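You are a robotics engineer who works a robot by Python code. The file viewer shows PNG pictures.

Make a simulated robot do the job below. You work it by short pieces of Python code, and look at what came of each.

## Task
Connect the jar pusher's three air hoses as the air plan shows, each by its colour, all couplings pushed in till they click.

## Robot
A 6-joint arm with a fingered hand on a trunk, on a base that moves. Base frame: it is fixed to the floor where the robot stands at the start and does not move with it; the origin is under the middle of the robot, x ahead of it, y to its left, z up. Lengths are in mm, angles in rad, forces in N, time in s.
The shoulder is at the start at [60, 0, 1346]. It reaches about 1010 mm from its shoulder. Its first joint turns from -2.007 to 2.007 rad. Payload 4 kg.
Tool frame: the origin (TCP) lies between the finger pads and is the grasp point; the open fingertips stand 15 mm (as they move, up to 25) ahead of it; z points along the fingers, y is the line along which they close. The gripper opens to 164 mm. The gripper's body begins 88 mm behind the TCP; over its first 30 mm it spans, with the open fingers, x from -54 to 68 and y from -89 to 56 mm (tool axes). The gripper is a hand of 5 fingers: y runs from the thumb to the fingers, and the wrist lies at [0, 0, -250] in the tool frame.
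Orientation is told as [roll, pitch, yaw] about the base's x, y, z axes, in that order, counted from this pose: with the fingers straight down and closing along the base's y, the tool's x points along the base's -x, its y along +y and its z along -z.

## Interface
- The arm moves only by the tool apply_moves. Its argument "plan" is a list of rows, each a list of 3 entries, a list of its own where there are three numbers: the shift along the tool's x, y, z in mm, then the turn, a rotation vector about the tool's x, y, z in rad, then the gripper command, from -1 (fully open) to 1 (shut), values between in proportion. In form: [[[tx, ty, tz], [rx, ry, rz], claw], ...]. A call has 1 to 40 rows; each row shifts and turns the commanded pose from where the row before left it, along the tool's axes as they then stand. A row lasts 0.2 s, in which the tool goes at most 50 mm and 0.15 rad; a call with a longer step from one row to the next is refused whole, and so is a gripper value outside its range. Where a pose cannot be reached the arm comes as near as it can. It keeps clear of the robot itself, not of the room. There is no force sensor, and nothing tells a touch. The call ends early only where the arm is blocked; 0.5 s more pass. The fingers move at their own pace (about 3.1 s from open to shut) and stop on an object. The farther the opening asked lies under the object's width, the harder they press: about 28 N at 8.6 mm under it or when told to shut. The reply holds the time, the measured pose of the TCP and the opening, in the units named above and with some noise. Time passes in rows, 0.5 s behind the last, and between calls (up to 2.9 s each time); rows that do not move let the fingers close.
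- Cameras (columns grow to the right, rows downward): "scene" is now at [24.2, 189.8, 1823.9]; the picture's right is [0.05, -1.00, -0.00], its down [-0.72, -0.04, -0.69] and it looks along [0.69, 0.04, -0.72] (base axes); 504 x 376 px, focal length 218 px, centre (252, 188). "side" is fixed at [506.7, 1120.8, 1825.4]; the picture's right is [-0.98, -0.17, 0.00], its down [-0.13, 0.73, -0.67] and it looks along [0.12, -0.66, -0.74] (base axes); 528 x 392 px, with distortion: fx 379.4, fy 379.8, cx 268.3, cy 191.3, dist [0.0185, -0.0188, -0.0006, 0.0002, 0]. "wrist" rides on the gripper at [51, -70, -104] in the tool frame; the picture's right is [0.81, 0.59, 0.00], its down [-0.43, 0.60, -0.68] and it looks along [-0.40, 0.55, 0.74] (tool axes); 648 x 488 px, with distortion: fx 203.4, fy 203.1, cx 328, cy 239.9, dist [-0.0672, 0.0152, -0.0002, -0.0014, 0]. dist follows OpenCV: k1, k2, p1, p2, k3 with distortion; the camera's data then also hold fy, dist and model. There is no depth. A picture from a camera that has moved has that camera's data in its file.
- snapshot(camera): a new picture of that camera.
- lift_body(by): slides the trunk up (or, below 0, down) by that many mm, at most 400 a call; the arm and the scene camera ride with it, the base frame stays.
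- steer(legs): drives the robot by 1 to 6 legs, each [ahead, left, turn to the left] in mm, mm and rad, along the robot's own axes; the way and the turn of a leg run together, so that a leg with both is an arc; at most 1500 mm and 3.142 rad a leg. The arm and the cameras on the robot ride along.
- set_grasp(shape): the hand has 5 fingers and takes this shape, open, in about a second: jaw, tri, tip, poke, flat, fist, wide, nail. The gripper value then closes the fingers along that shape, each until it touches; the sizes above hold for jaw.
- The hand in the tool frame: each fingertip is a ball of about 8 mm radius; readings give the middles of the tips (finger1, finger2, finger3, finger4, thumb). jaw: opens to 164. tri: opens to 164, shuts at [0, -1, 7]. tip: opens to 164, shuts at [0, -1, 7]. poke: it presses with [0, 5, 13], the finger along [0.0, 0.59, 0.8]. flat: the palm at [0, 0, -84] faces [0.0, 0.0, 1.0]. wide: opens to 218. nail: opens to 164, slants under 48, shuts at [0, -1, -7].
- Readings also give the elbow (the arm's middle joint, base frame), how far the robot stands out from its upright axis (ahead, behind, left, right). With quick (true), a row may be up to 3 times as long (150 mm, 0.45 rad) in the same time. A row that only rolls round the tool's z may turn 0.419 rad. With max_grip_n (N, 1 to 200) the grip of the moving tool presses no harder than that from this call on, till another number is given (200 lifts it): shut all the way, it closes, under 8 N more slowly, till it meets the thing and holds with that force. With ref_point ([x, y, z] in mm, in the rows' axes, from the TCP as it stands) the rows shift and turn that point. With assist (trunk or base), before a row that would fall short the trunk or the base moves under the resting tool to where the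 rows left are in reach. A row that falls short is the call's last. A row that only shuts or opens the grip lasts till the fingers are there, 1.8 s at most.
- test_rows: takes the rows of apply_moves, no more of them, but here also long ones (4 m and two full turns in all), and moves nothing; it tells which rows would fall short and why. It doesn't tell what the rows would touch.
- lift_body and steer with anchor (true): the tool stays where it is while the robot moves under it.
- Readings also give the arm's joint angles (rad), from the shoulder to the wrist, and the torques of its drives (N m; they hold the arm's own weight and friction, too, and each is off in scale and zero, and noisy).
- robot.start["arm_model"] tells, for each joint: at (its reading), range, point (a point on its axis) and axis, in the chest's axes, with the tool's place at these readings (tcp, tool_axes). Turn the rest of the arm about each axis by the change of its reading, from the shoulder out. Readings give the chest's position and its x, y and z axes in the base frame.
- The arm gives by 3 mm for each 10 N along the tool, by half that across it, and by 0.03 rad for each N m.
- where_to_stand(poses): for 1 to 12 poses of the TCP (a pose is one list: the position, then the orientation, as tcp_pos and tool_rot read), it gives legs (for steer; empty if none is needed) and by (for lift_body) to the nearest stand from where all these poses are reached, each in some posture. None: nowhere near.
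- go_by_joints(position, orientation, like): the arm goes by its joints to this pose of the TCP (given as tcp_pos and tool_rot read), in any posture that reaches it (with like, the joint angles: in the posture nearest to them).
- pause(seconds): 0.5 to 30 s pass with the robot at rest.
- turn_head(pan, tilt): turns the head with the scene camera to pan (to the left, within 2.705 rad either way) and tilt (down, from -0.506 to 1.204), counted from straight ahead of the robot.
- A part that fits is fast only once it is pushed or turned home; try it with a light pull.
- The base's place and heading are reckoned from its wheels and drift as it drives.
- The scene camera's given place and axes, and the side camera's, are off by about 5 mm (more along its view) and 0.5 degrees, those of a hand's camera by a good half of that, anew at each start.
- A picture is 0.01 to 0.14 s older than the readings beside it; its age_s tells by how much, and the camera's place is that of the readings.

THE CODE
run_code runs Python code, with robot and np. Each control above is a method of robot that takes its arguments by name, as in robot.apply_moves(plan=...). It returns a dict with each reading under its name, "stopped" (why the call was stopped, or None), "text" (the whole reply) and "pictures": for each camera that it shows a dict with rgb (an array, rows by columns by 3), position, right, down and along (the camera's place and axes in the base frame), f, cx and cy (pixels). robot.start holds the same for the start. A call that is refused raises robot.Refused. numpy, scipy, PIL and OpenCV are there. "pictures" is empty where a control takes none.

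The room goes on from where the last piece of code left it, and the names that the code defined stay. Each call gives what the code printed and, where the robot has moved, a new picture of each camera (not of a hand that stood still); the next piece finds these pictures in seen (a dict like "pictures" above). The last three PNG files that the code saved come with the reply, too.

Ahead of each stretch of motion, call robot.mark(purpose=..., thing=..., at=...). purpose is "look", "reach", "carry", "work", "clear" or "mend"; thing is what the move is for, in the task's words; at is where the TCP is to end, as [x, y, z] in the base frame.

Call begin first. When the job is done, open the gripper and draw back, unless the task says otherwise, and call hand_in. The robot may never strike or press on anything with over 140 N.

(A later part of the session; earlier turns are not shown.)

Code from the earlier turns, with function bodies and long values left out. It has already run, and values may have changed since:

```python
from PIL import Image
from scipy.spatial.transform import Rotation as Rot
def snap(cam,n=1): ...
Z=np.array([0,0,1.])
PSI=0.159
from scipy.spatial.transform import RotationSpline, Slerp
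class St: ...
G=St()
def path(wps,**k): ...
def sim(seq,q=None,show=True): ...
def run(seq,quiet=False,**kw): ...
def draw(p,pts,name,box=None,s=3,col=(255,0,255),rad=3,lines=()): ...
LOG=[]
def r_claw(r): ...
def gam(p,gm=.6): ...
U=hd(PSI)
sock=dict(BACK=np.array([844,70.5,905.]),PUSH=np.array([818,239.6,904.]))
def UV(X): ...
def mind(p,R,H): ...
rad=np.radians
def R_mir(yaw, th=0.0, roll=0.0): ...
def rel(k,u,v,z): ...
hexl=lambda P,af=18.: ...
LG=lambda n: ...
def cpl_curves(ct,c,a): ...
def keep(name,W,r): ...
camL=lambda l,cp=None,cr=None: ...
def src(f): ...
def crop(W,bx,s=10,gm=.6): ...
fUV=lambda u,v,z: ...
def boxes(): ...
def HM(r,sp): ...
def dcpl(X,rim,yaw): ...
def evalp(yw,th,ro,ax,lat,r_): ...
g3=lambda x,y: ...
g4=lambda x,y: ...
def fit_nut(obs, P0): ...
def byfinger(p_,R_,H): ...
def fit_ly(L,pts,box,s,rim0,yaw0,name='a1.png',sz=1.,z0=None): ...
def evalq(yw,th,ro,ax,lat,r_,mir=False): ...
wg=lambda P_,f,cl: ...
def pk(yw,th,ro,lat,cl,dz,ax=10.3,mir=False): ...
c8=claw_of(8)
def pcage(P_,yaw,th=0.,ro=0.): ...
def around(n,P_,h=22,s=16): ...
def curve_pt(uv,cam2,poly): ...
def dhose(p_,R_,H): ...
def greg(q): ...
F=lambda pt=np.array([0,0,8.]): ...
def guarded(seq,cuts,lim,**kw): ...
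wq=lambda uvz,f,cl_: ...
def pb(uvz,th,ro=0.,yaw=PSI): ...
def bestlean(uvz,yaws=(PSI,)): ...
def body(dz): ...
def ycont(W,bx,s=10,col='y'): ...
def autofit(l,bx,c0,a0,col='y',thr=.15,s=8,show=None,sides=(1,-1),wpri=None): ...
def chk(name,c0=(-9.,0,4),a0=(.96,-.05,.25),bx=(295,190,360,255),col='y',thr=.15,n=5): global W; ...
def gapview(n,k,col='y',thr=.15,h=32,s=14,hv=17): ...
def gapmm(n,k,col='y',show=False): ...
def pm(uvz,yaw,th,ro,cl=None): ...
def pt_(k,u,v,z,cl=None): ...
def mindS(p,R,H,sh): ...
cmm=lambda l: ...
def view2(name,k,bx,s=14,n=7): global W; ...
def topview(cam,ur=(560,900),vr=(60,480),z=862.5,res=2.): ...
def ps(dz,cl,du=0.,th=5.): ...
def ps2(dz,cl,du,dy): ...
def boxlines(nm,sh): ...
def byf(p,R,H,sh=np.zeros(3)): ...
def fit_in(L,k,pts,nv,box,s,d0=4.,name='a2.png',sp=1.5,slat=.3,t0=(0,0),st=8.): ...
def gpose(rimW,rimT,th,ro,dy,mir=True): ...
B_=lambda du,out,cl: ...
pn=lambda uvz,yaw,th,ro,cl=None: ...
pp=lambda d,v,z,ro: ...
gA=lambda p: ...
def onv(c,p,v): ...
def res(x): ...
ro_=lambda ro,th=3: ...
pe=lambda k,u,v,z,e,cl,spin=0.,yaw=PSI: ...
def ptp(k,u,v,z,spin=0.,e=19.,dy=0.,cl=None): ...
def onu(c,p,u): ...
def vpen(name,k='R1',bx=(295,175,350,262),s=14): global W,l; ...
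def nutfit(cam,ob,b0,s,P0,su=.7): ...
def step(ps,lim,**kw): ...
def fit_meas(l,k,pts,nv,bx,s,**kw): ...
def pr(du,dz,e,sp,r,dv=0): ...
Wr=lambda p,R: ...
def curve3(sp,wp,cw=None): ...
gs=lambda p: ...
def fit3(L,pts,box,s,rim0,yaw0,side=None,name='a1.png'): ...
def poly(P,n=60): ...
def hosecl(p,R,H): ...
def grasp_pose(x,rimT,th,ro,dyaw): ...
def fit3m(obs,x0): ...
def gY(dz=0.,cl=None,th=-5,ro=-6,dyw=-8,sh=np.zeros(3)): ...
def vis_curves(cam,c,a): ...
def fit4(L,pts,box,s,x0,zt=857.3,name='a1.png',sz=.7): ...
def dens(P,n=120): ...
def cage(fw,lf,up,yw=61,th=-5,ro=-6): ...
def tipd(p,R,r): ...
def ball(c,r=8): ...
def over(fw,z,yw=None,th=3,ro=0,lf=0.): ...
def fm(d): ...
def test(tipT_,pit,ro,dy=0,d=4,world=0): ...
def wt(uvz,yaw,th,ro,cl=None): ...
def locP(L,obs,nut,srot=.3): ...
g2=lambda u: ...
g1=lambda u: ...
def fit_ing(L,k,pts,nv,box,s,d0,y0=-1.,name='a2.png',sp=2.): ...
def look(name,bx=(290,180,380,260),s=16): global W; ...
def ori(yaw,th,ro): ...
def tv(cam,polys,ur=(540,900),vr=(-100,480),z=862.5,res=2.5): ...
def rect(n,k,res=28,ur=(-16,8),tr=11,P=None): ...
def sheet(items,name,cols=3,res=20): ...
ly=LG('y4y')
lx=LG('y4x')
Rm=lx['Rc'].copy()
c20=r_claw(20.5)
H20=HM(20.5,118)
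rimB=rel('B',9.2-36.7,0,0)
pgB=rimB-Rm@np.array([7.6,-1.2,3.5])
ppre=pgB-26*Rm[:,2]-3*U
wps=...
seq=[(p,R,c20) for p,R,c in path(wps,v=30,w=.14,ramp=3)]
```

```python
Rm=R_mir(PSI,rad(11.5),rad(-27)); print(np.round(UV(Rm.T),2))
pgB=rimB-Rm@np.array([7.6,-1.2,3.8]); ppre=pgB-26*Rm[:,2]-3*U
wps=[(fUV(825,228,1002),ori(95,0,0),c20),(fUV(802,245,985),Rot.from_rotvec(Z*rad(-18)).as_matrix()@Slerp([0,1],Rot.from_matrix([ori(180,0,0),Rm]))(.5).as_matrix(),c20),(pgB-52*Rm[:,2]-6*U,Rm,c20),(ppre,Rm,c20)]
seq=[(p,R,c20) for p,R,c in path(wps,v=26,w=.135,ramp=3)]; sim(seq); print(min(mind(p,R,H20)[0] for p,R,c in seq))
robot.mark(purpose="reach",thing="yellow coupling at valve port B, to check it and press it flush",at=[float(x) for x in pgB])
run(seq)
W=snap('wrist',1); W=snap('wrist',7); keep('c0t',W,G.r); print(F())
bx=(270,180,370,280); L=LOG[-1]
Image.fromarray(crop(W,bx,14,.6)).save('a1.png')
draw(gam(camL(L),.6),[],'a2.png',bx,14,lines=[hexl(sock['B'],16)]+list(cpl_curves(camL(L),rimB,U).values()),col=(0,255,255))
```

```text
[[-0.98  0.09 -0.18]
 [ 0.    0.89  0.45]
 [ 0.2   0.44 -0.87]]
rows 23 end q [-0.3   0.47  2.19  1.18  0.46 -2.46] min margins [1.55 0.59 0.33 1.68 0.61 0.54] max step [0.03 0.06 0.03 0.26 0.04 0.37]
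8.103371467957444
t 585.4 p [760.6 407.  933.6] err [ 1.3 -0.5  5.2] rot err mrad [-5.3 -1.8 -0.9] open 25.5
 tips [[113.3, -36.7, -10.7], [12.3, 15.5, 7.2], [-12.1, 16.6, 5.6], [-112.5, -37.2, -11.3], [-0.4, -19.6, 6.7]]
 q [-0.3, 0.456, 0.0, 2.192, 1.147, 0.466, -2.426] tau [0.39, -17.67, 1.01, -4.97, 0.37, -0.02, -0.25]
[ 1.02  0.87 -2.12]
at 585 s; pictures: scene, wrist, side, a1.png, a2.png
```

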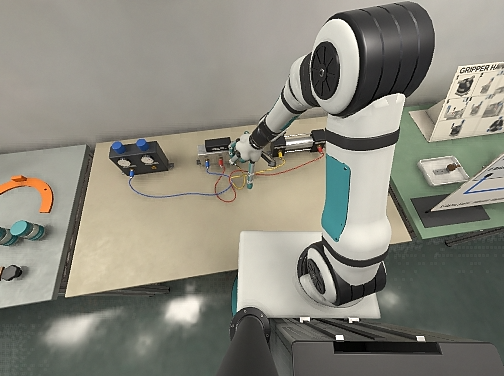

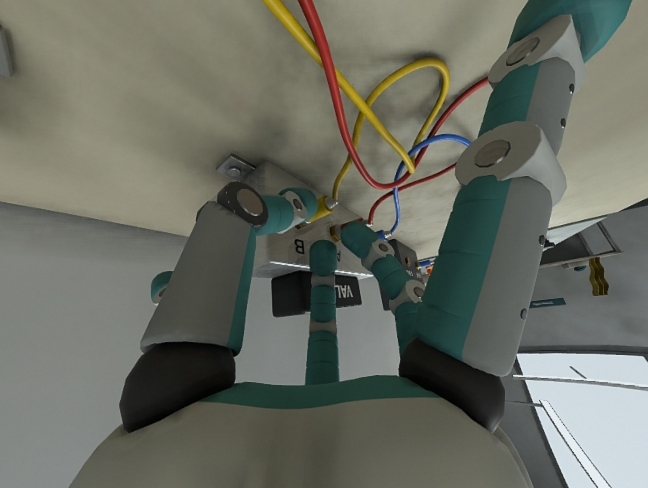

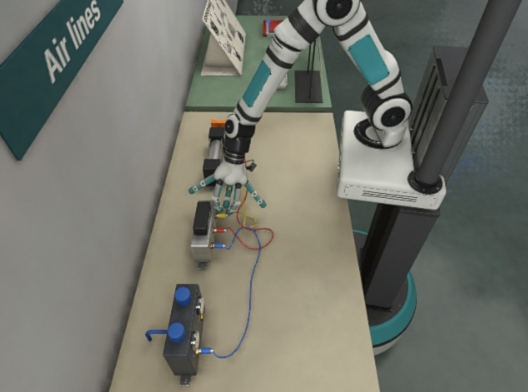

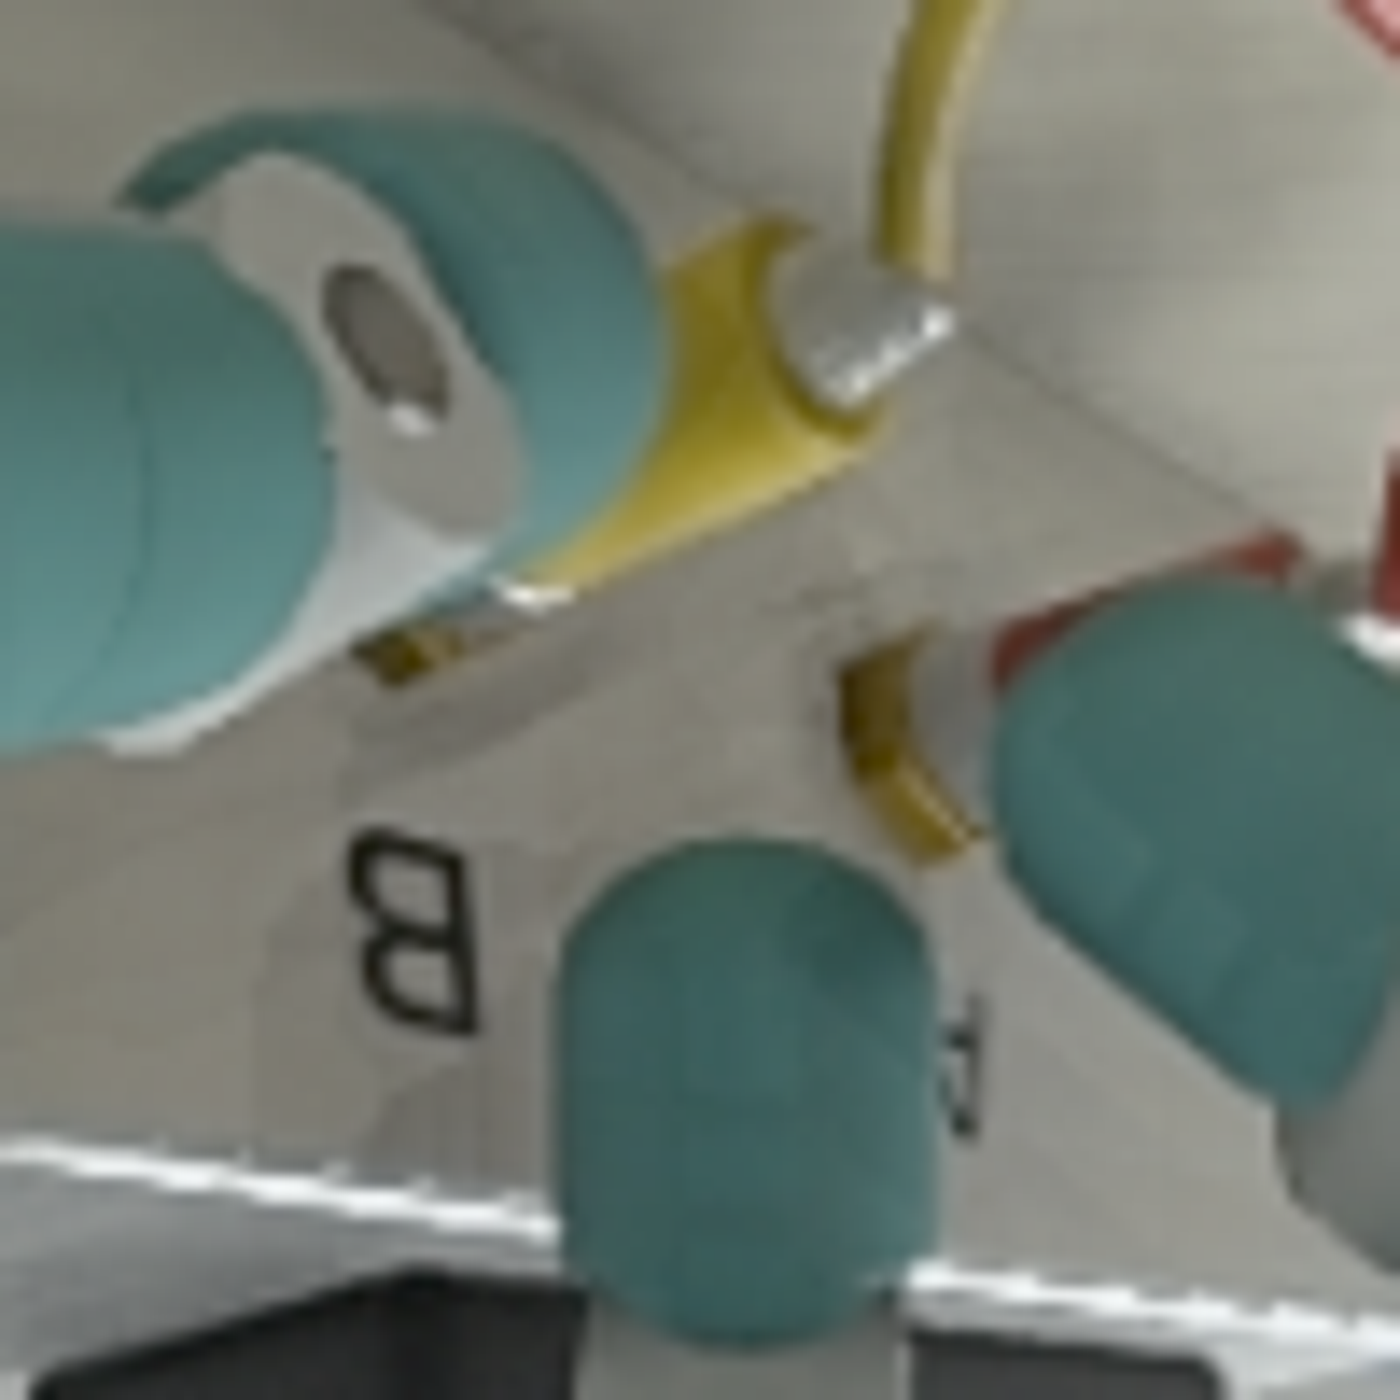

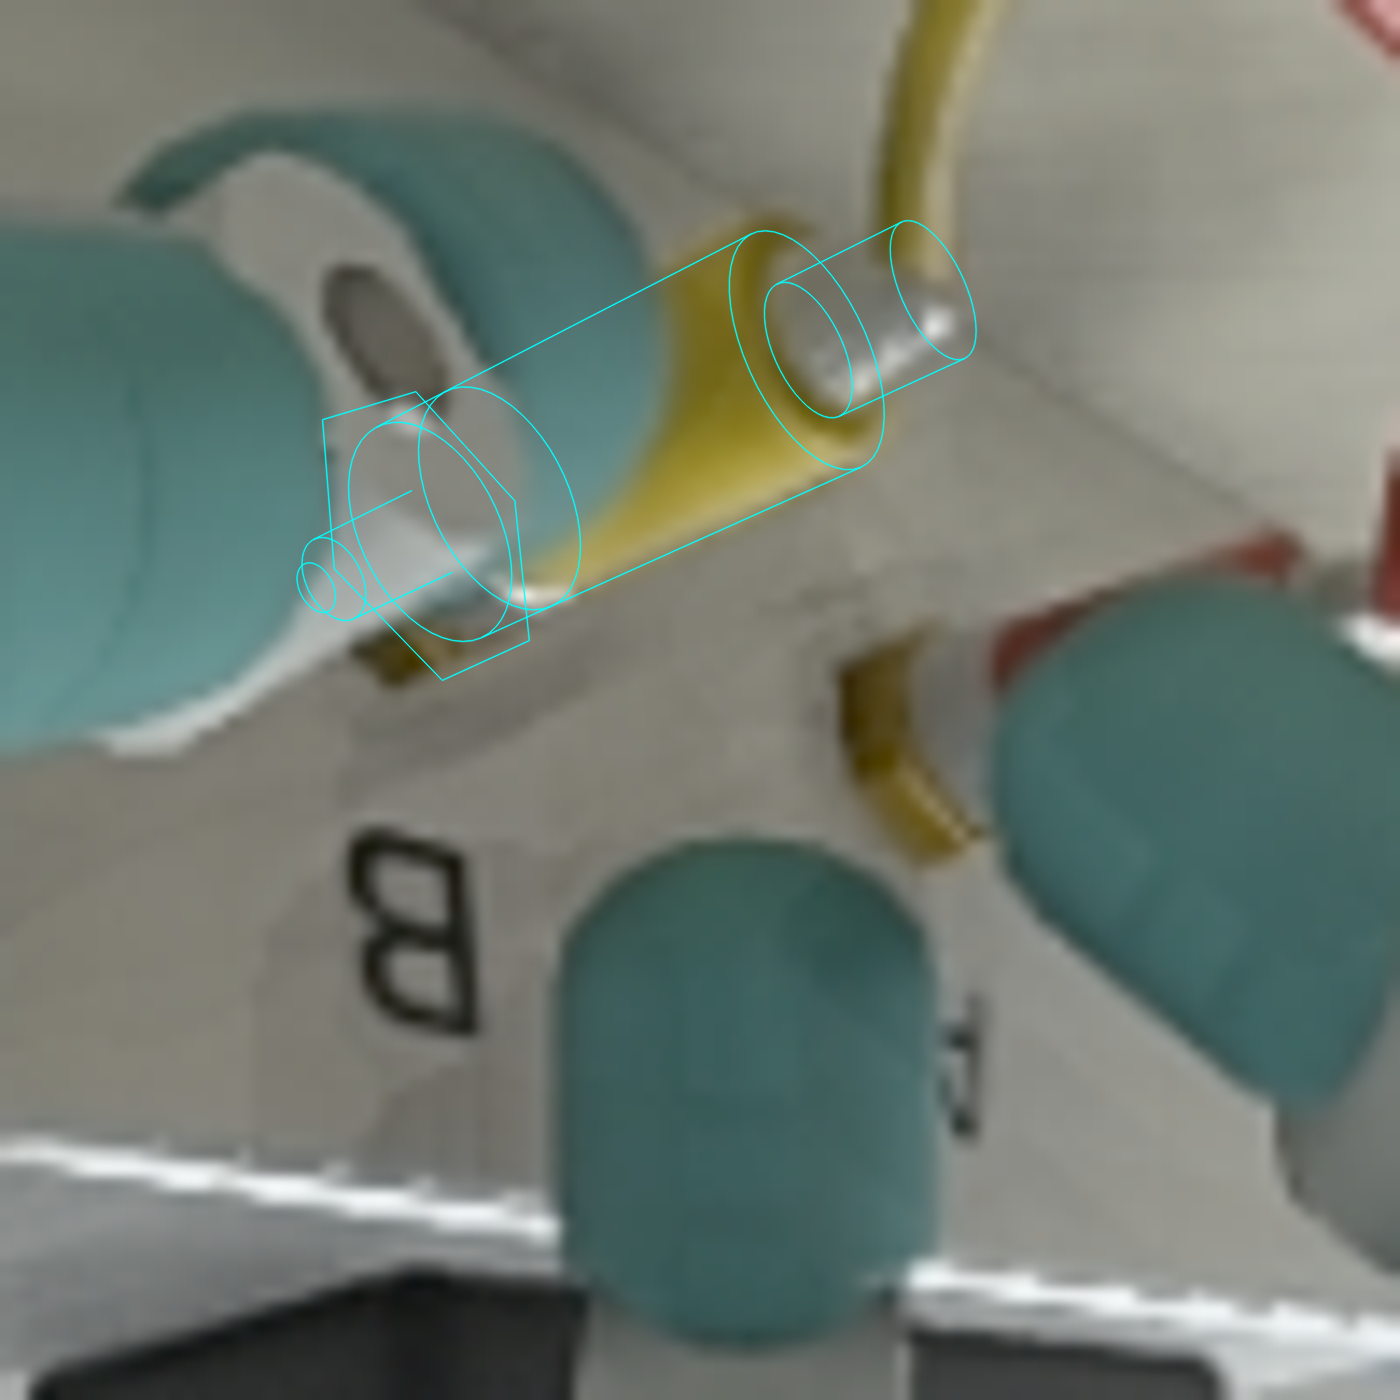

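```python
pg2=pgB+fUV(-.8,1.3,-2.0)
seq=path([(pg2-9*Rm[:,2]-1*U,Rm,c20),(pg2,Rm,c20)],v=7,w=.1,ramp=2); print(len(seq))
run(seq)
W=snap('wrist',1); W=snap('wrist',7); keep('c0u',W,G.r); print(UV(F()))
bx=(280,200,370,285); L=LOG[-1]
Image.fromarray(crop(W,bx,16,.5)).save('a1.png')
draw(gam(camL(L),.5),[],'a2.png',bx,16,lines=[hexl(sock['B'],16)]+list(cpl_curves(camL(L),rimB,U).values()),col=(0,255,255))
```

```text
7
t 587.2 p [763.8 422.4 908.5] err [-0.8  1.   4.8] rot err mrad [-4.3 -1.7  2.3] open 25.2
 tips [[113.3, -36.7, -10.7], [12.3, 15.5, 7.2], [-9.6, 17.7, 5.6], [-112.5, -37.2, -11.3], [-0.4, -19.6, 6.7]]
 q [-0.326, 0.536, 0.0, 2.159, 1.251, 0.438, -2.517] tau [0.65, -19.26, 1.08, -5.92, 0.56, -0.33, -0.11]
[ 3.8   0.66 -2.9 ]
at 587 s; pictures: scene, wrist, side, a1.png, a2.png
```

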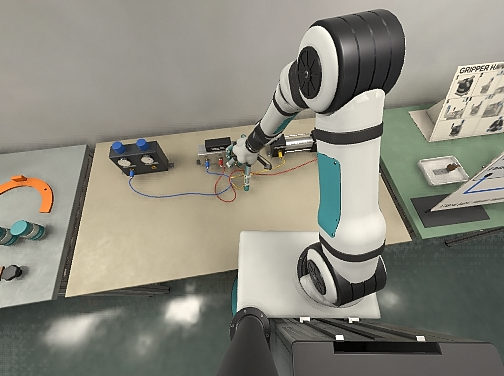

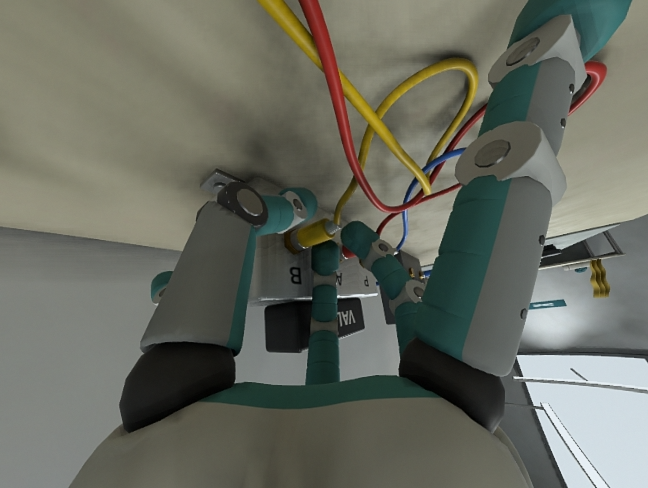

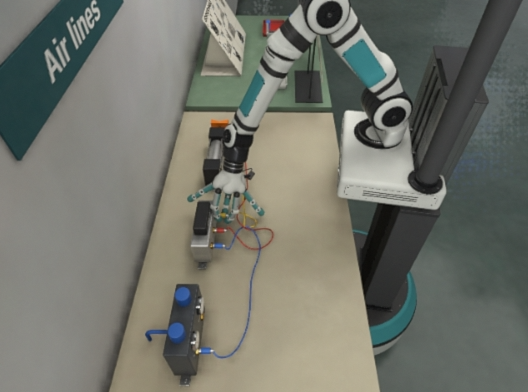

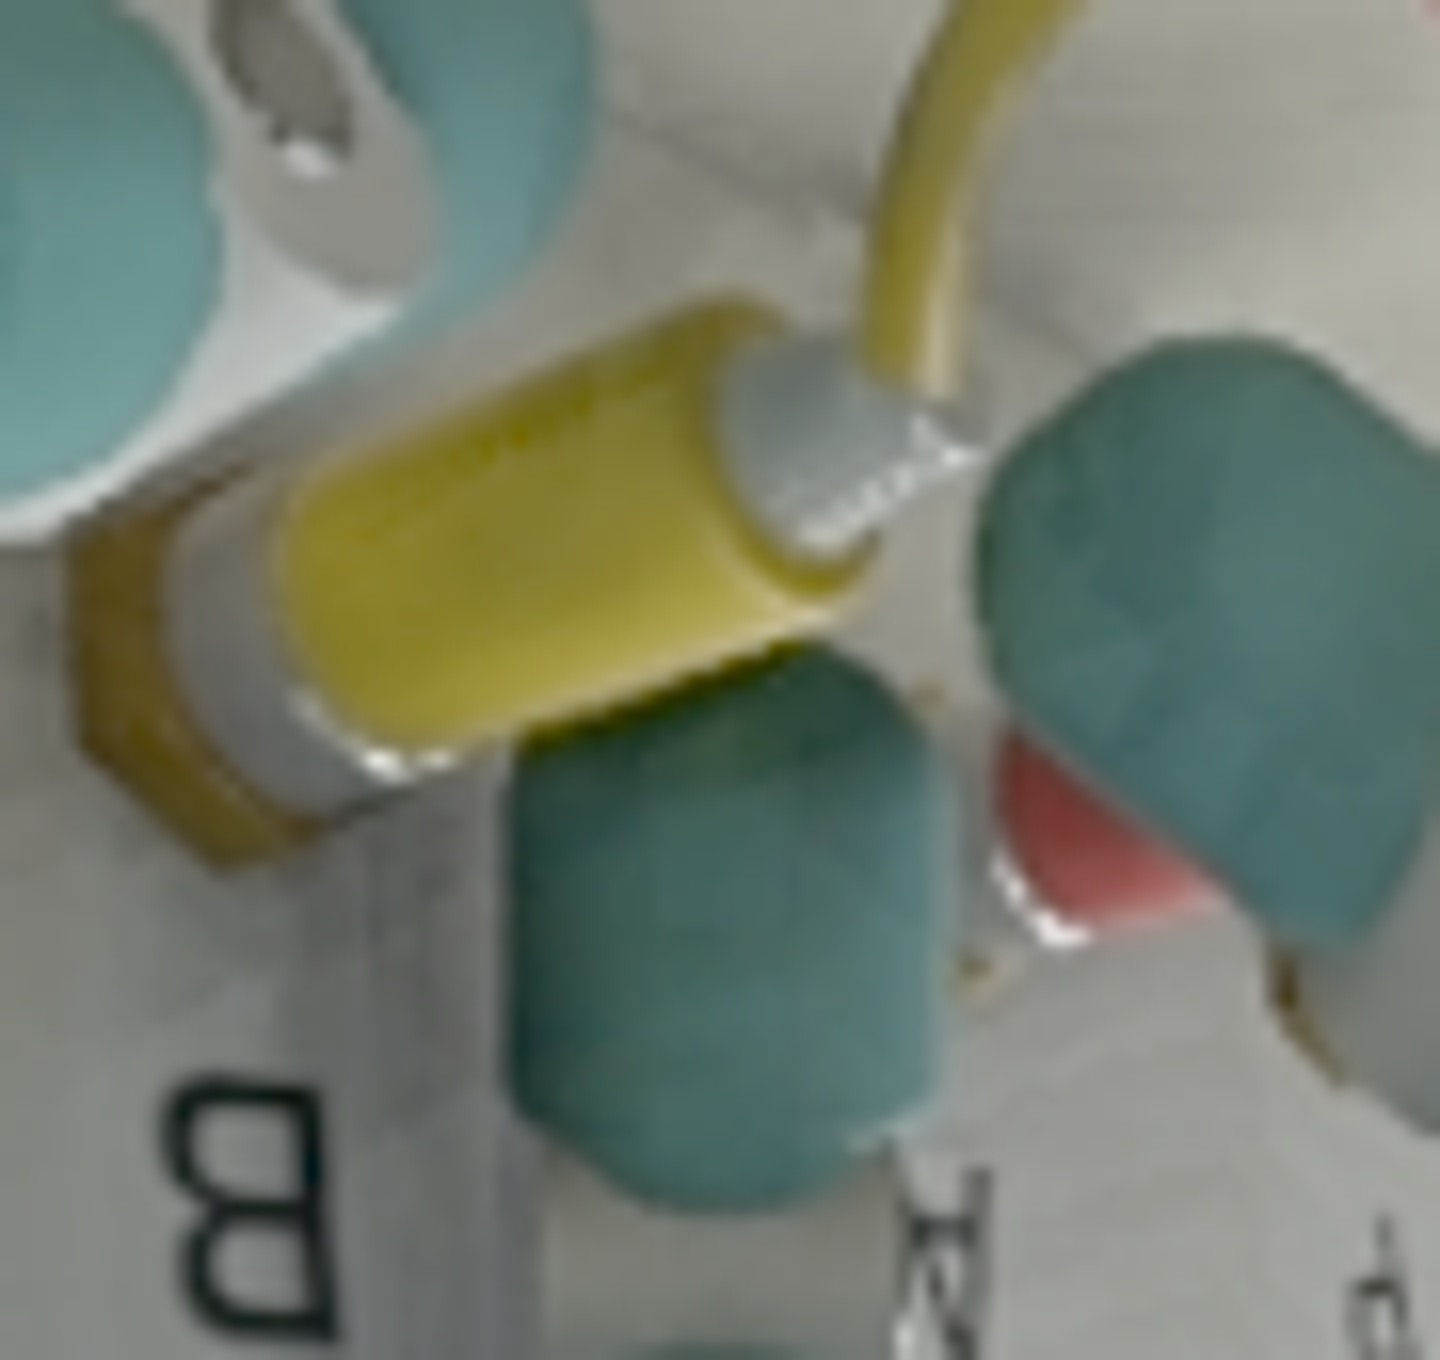

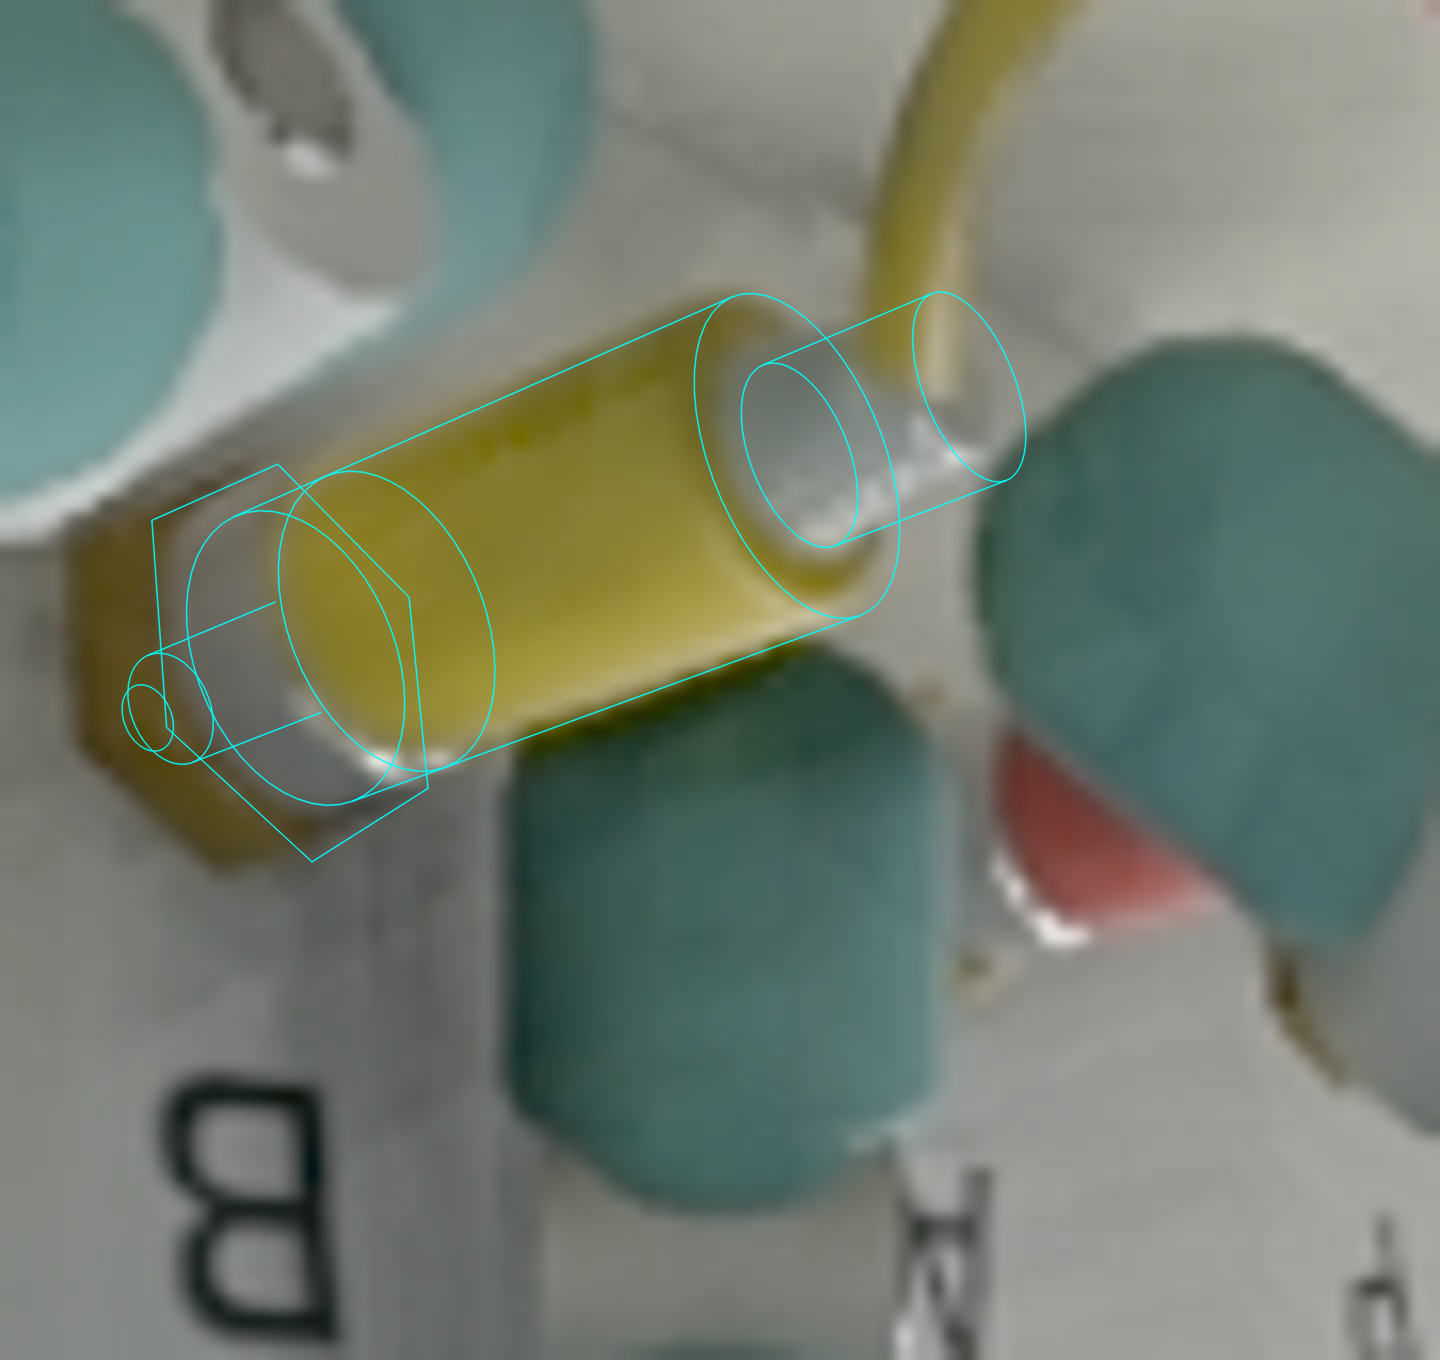

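```python
robot.mark(purpose="work",thing="pull-test the yellow coupling at B and press it flush",at=[float(x) for x in pg2])
run([(pg2,Rm,c8),(pg2,Rm,c8)],max_grip_n=24)
def lookB(name):
    global W
    W=snap('wrist',1); W=snap('wrist',9); keep(name,W,G.r); print('F uv',UV(F()),'tcp',UV(G.pc),gapmm(name,'B','y')); Image.fromarray(crop(W,(275,200,355,275),18,.5)).save('a1.png')
lookB('c0v')
```

```text
t 588.7 p [765.3 421.9 907.2] err [0.7 0.5 3.5] rot err mrad [-3.3 -1.6  0.5] open 13.8
 tips [[100.9, -33.4, -1.0], [6.6, 10.6, 5.9], [-6.6, 9.9, 5.1], [-100.1, -32.2, 0.5], [0.6, -12.3, 4.7]]
 q [-0.328, 0.538, 0.0, 2.155, 1.244, 0.438, -2.508] tau [0.34, -19.51, 0.61, -4.44, 0.27, 0.19, -0.19]
F uv [-0.15  0.22 -0.29] tcp [821.63 295.04 903.7 ] (np.float64(4.9), array([5.9, 4.9, 4.9, 4.6, 4.4]))
at 589 s; pictures: scene, wrist, side, a1.png
```

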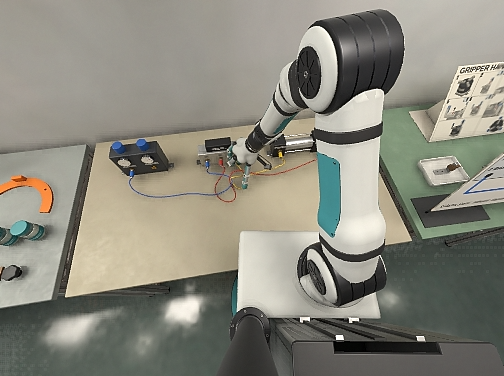

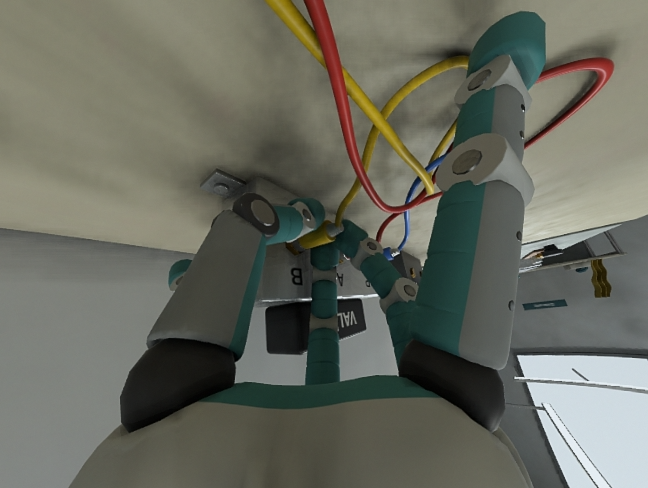

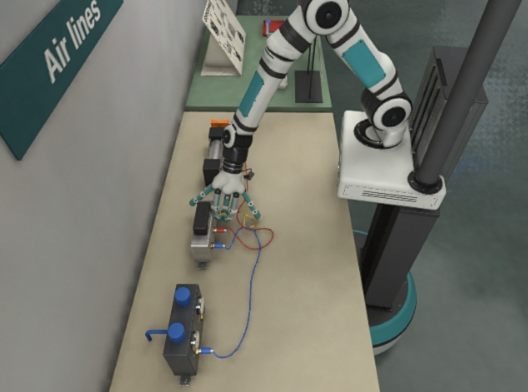

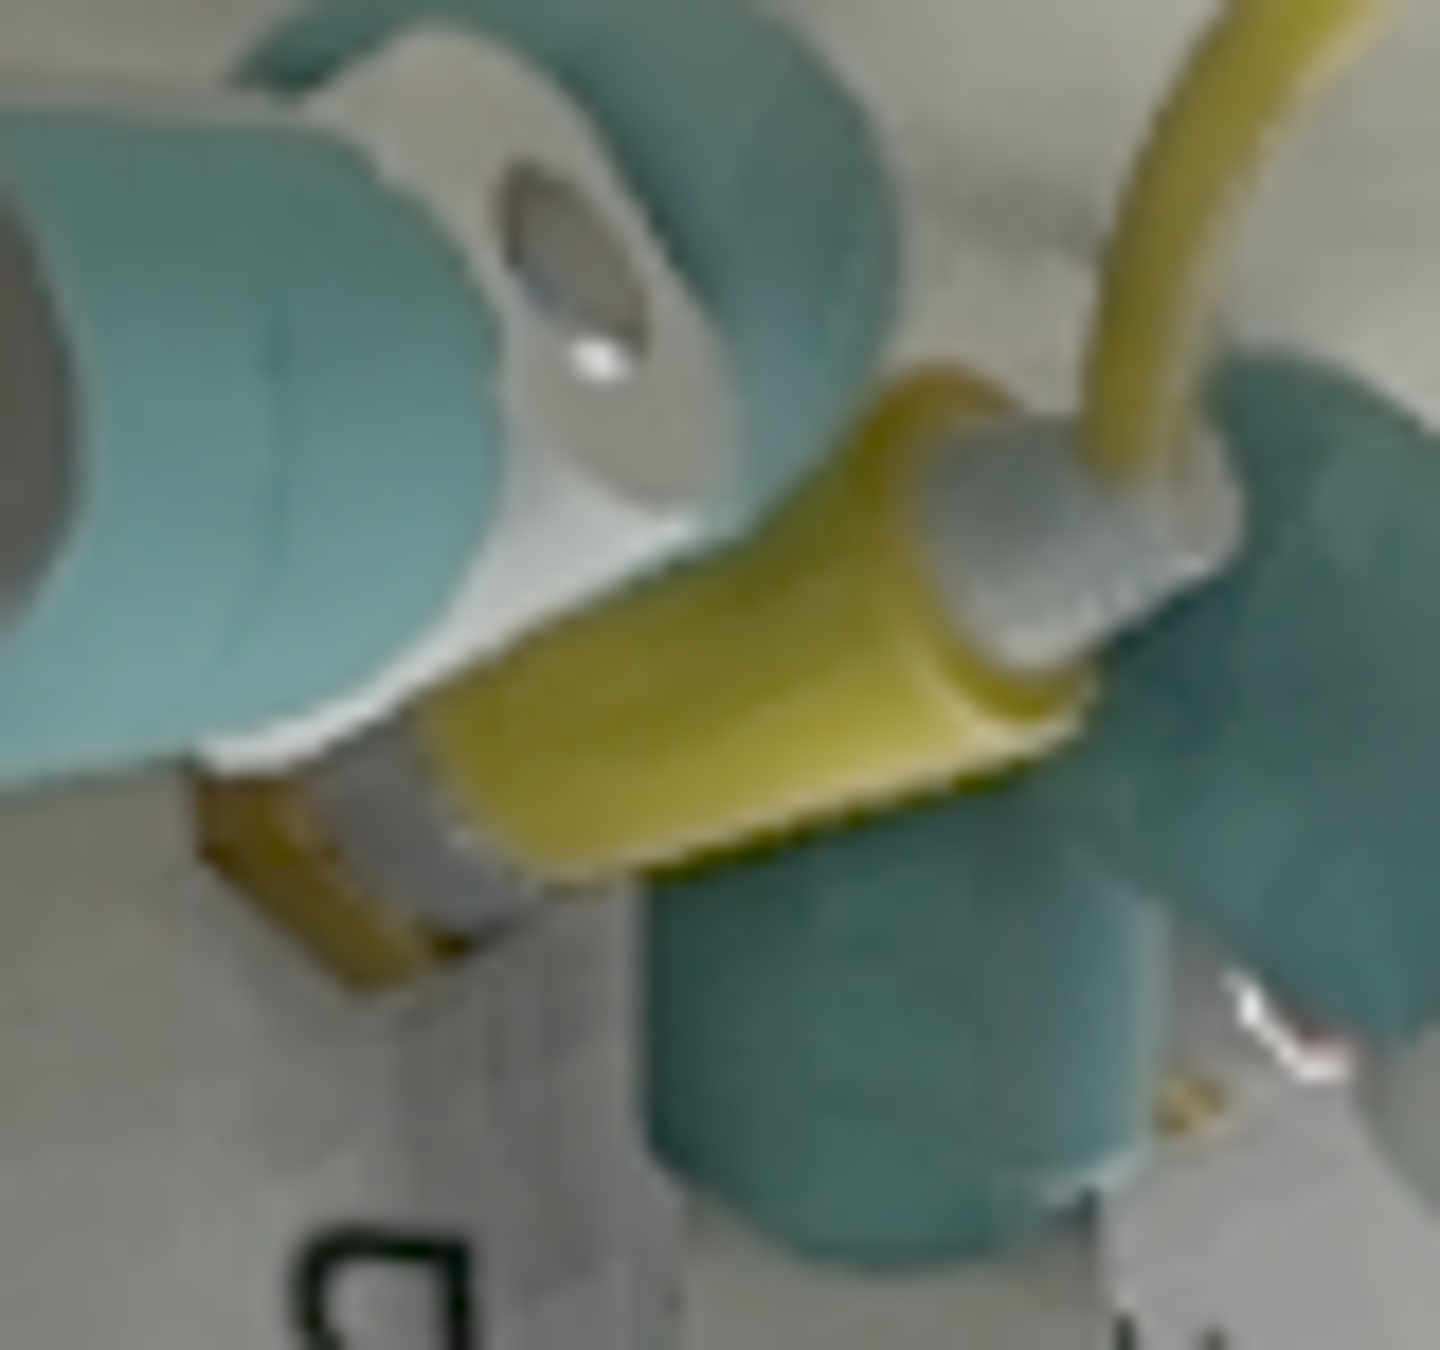

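```python
seq=path([(pg2-7.5*U,Rm,c8)],v=2.5,w=.1,ramp=1); print(len(seq))
run(seq); lookB('c0w')
```

```text
4
t 590.0 p [762.5 421.9 907.2] err [5.4 1.7 3.5] rot err mrad [-5.1 -4.8  0.1] open 13.8
 tips [[97.5, -30.8, 2.0], [5.0, 9.2, 4.1], [-8.0, 9.2, 4.5], [-90.5, -29.0, 3.9], [0.1, -11.0, 5.1]]
 q [-0.33, 0.527, 0.0, 2.173, 1.274, 0.433, -2.536] tau [0.59, -17.52, 0.79, 0.04, -0.52, 1.2, -0.07]
F uv [-9.71 -1.26  2.91] tcp [814.13 295.04 903.7 ] (np.float64(4.3), array([7.6, 4.7, 4.3, 4.2, 4.1]))
at 590 s; pictures: scene, wrist, side, a1.png
```

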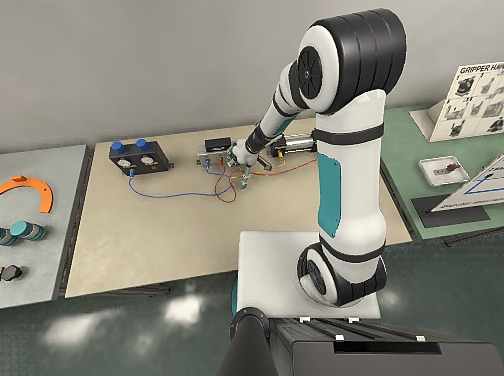

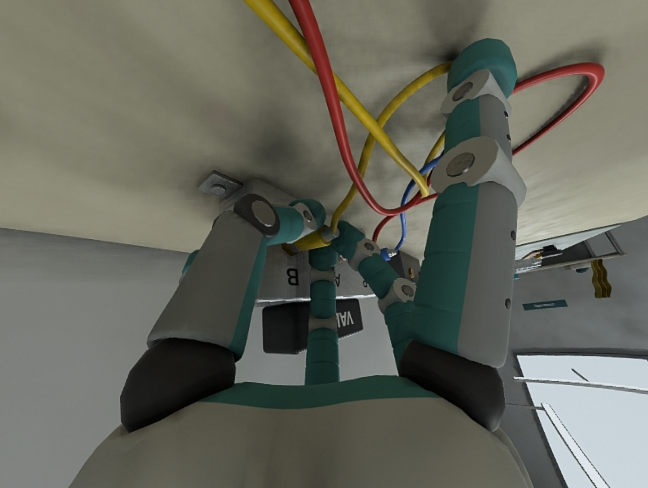

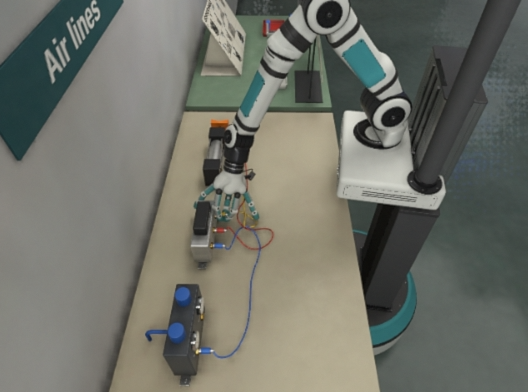

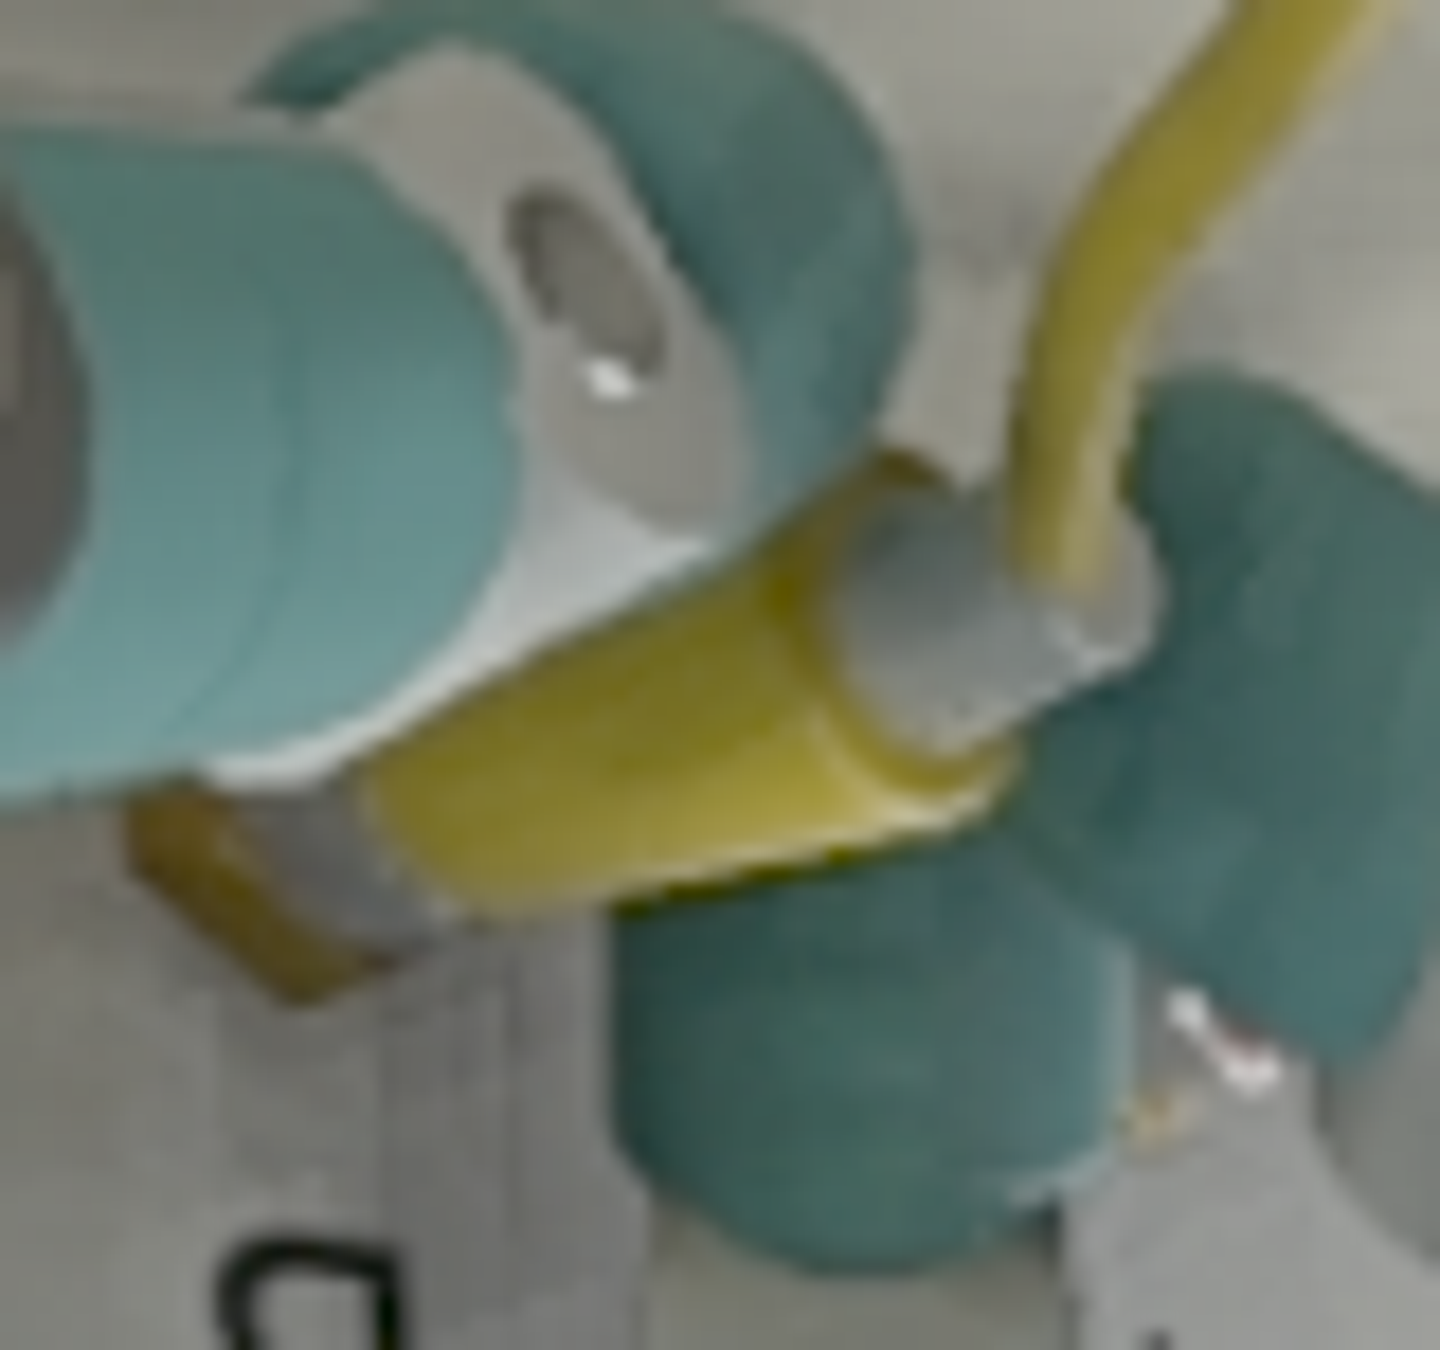

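```python
pg3=pg2+3.0*Rm[:,2]-.6*Rm[:,1]; pg3=pg3-U*((pg3-pg2)@U)
seq=path([(pg2-2*U+.6*(pg3-pg2),Rm,c8),(pg3+3*U,Rm,c8)],v=2.6,w=.1,ramp=1); print(len(seq),UV(pg3))
run(seq); lookB('c0x')
```

```text
6 [821.63 295.84 900.81]
t 591.7 p [766.4 423.9 903.5] err [-1.   1.2  2.7] rot err mrad [-6.8  5.1  1. ] open 12.0
 tips [[97.1, -32.1, 1.3], [6.8, 5.1, 4.1], [-3.3, 8.2, 4.0], [-88.6, -30.0, 5.2], [-0.2, -9.4, 4.5]]
 q [-0.33, 0.553, 0.0, 2.143, 1.243, 0.44, -2.503] tau [1.65, -22.66, 1.06, -8.74, 0.75, -0.72, -0.14]
F uv [ 5.69 -1.54  2.16] tcp [824.63 295.84 900.81] (np.float64(4.15), array([4.8, 4.3, 4.2, 4.1, 4.2]))
at 592 s; pictures: scene, wrist, side, a1.png
```

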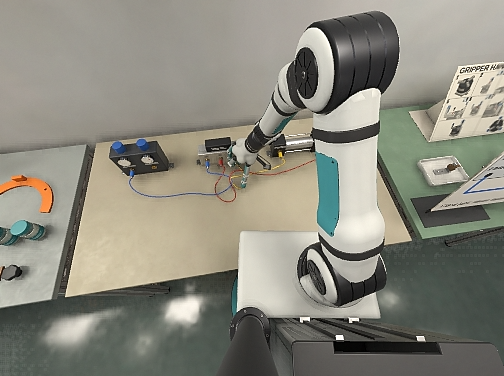

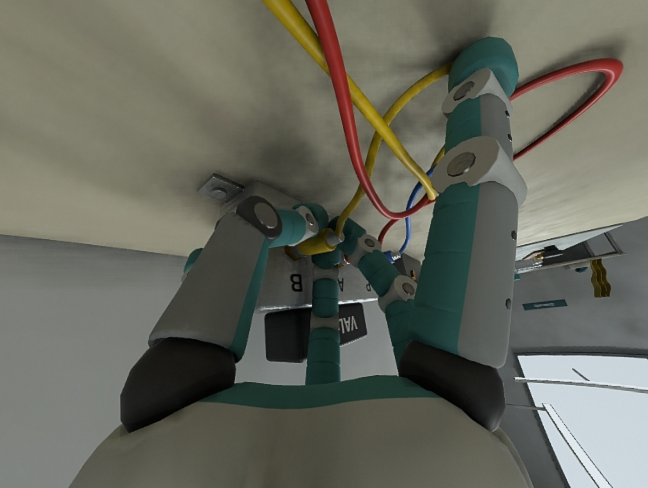

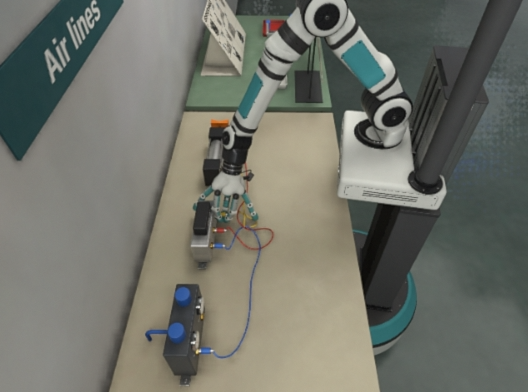

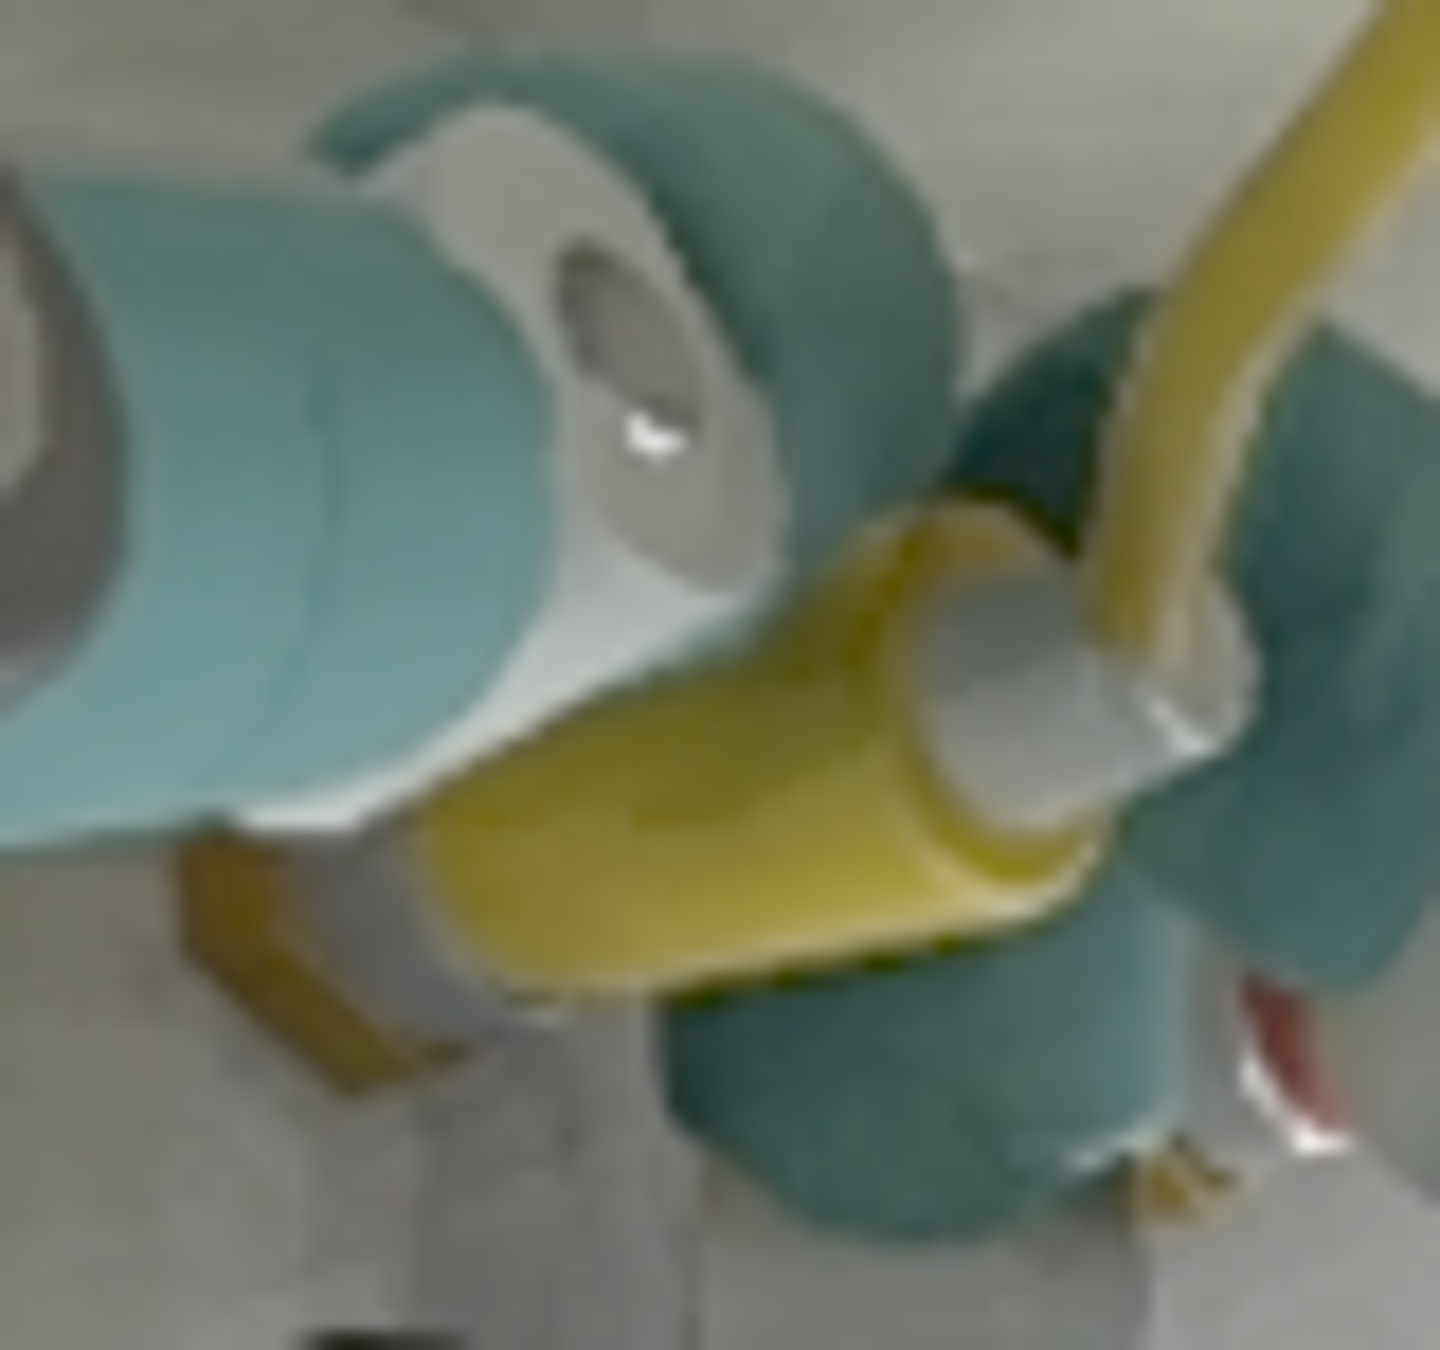

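```python
robot.mark(purpose="mend",thing="yellow coupling at B: take a shallower grip",at=[float(x) for x in pg2-2.2*Rm[:,2]])
pg4=pg2-2.0*Rm[:,2]; pg4=pg4-U*((pg4-pg2)@U)
pc_=G.pc.copy()
seq=[(pc_-2*U,Rm,c20),(pc_-3.5*U,Rm,c20),((pc_-3.5*U+pg4)/2,Rm,c20),(pg4,Rm,c20)]
run(seq); lookB('c0y')
```

```text
t 593.0 p [764.7 421.7 909.2] err [0.  1.2 3.7] rot err mrad [-6.2 -2.9  3.9] open 25.6
 tips [[112.5, -37.2, -10.7], [12.2, 16.8, 6.5], [-9.9, 17.1, 5.8], [-113.4, -37.3, -11.2], [0.4, -19.8, 6.6]]
 q [-0.326, 0.532, 0.0, 2.157, 1.237, 0.44, -2.505] tau [1.44, -21.31, 1.07, -7.3, 0.88, -0.41, -0.11]
F uv [ 4.73 -0.28  0.86] tcp [821.63 294.15 905.45] (np.float64(5.0), array([4.6, 4.8, 5. , 5.3, 5.1]))
at 593 s; pictures: scene, wrist, side, a1.png
```

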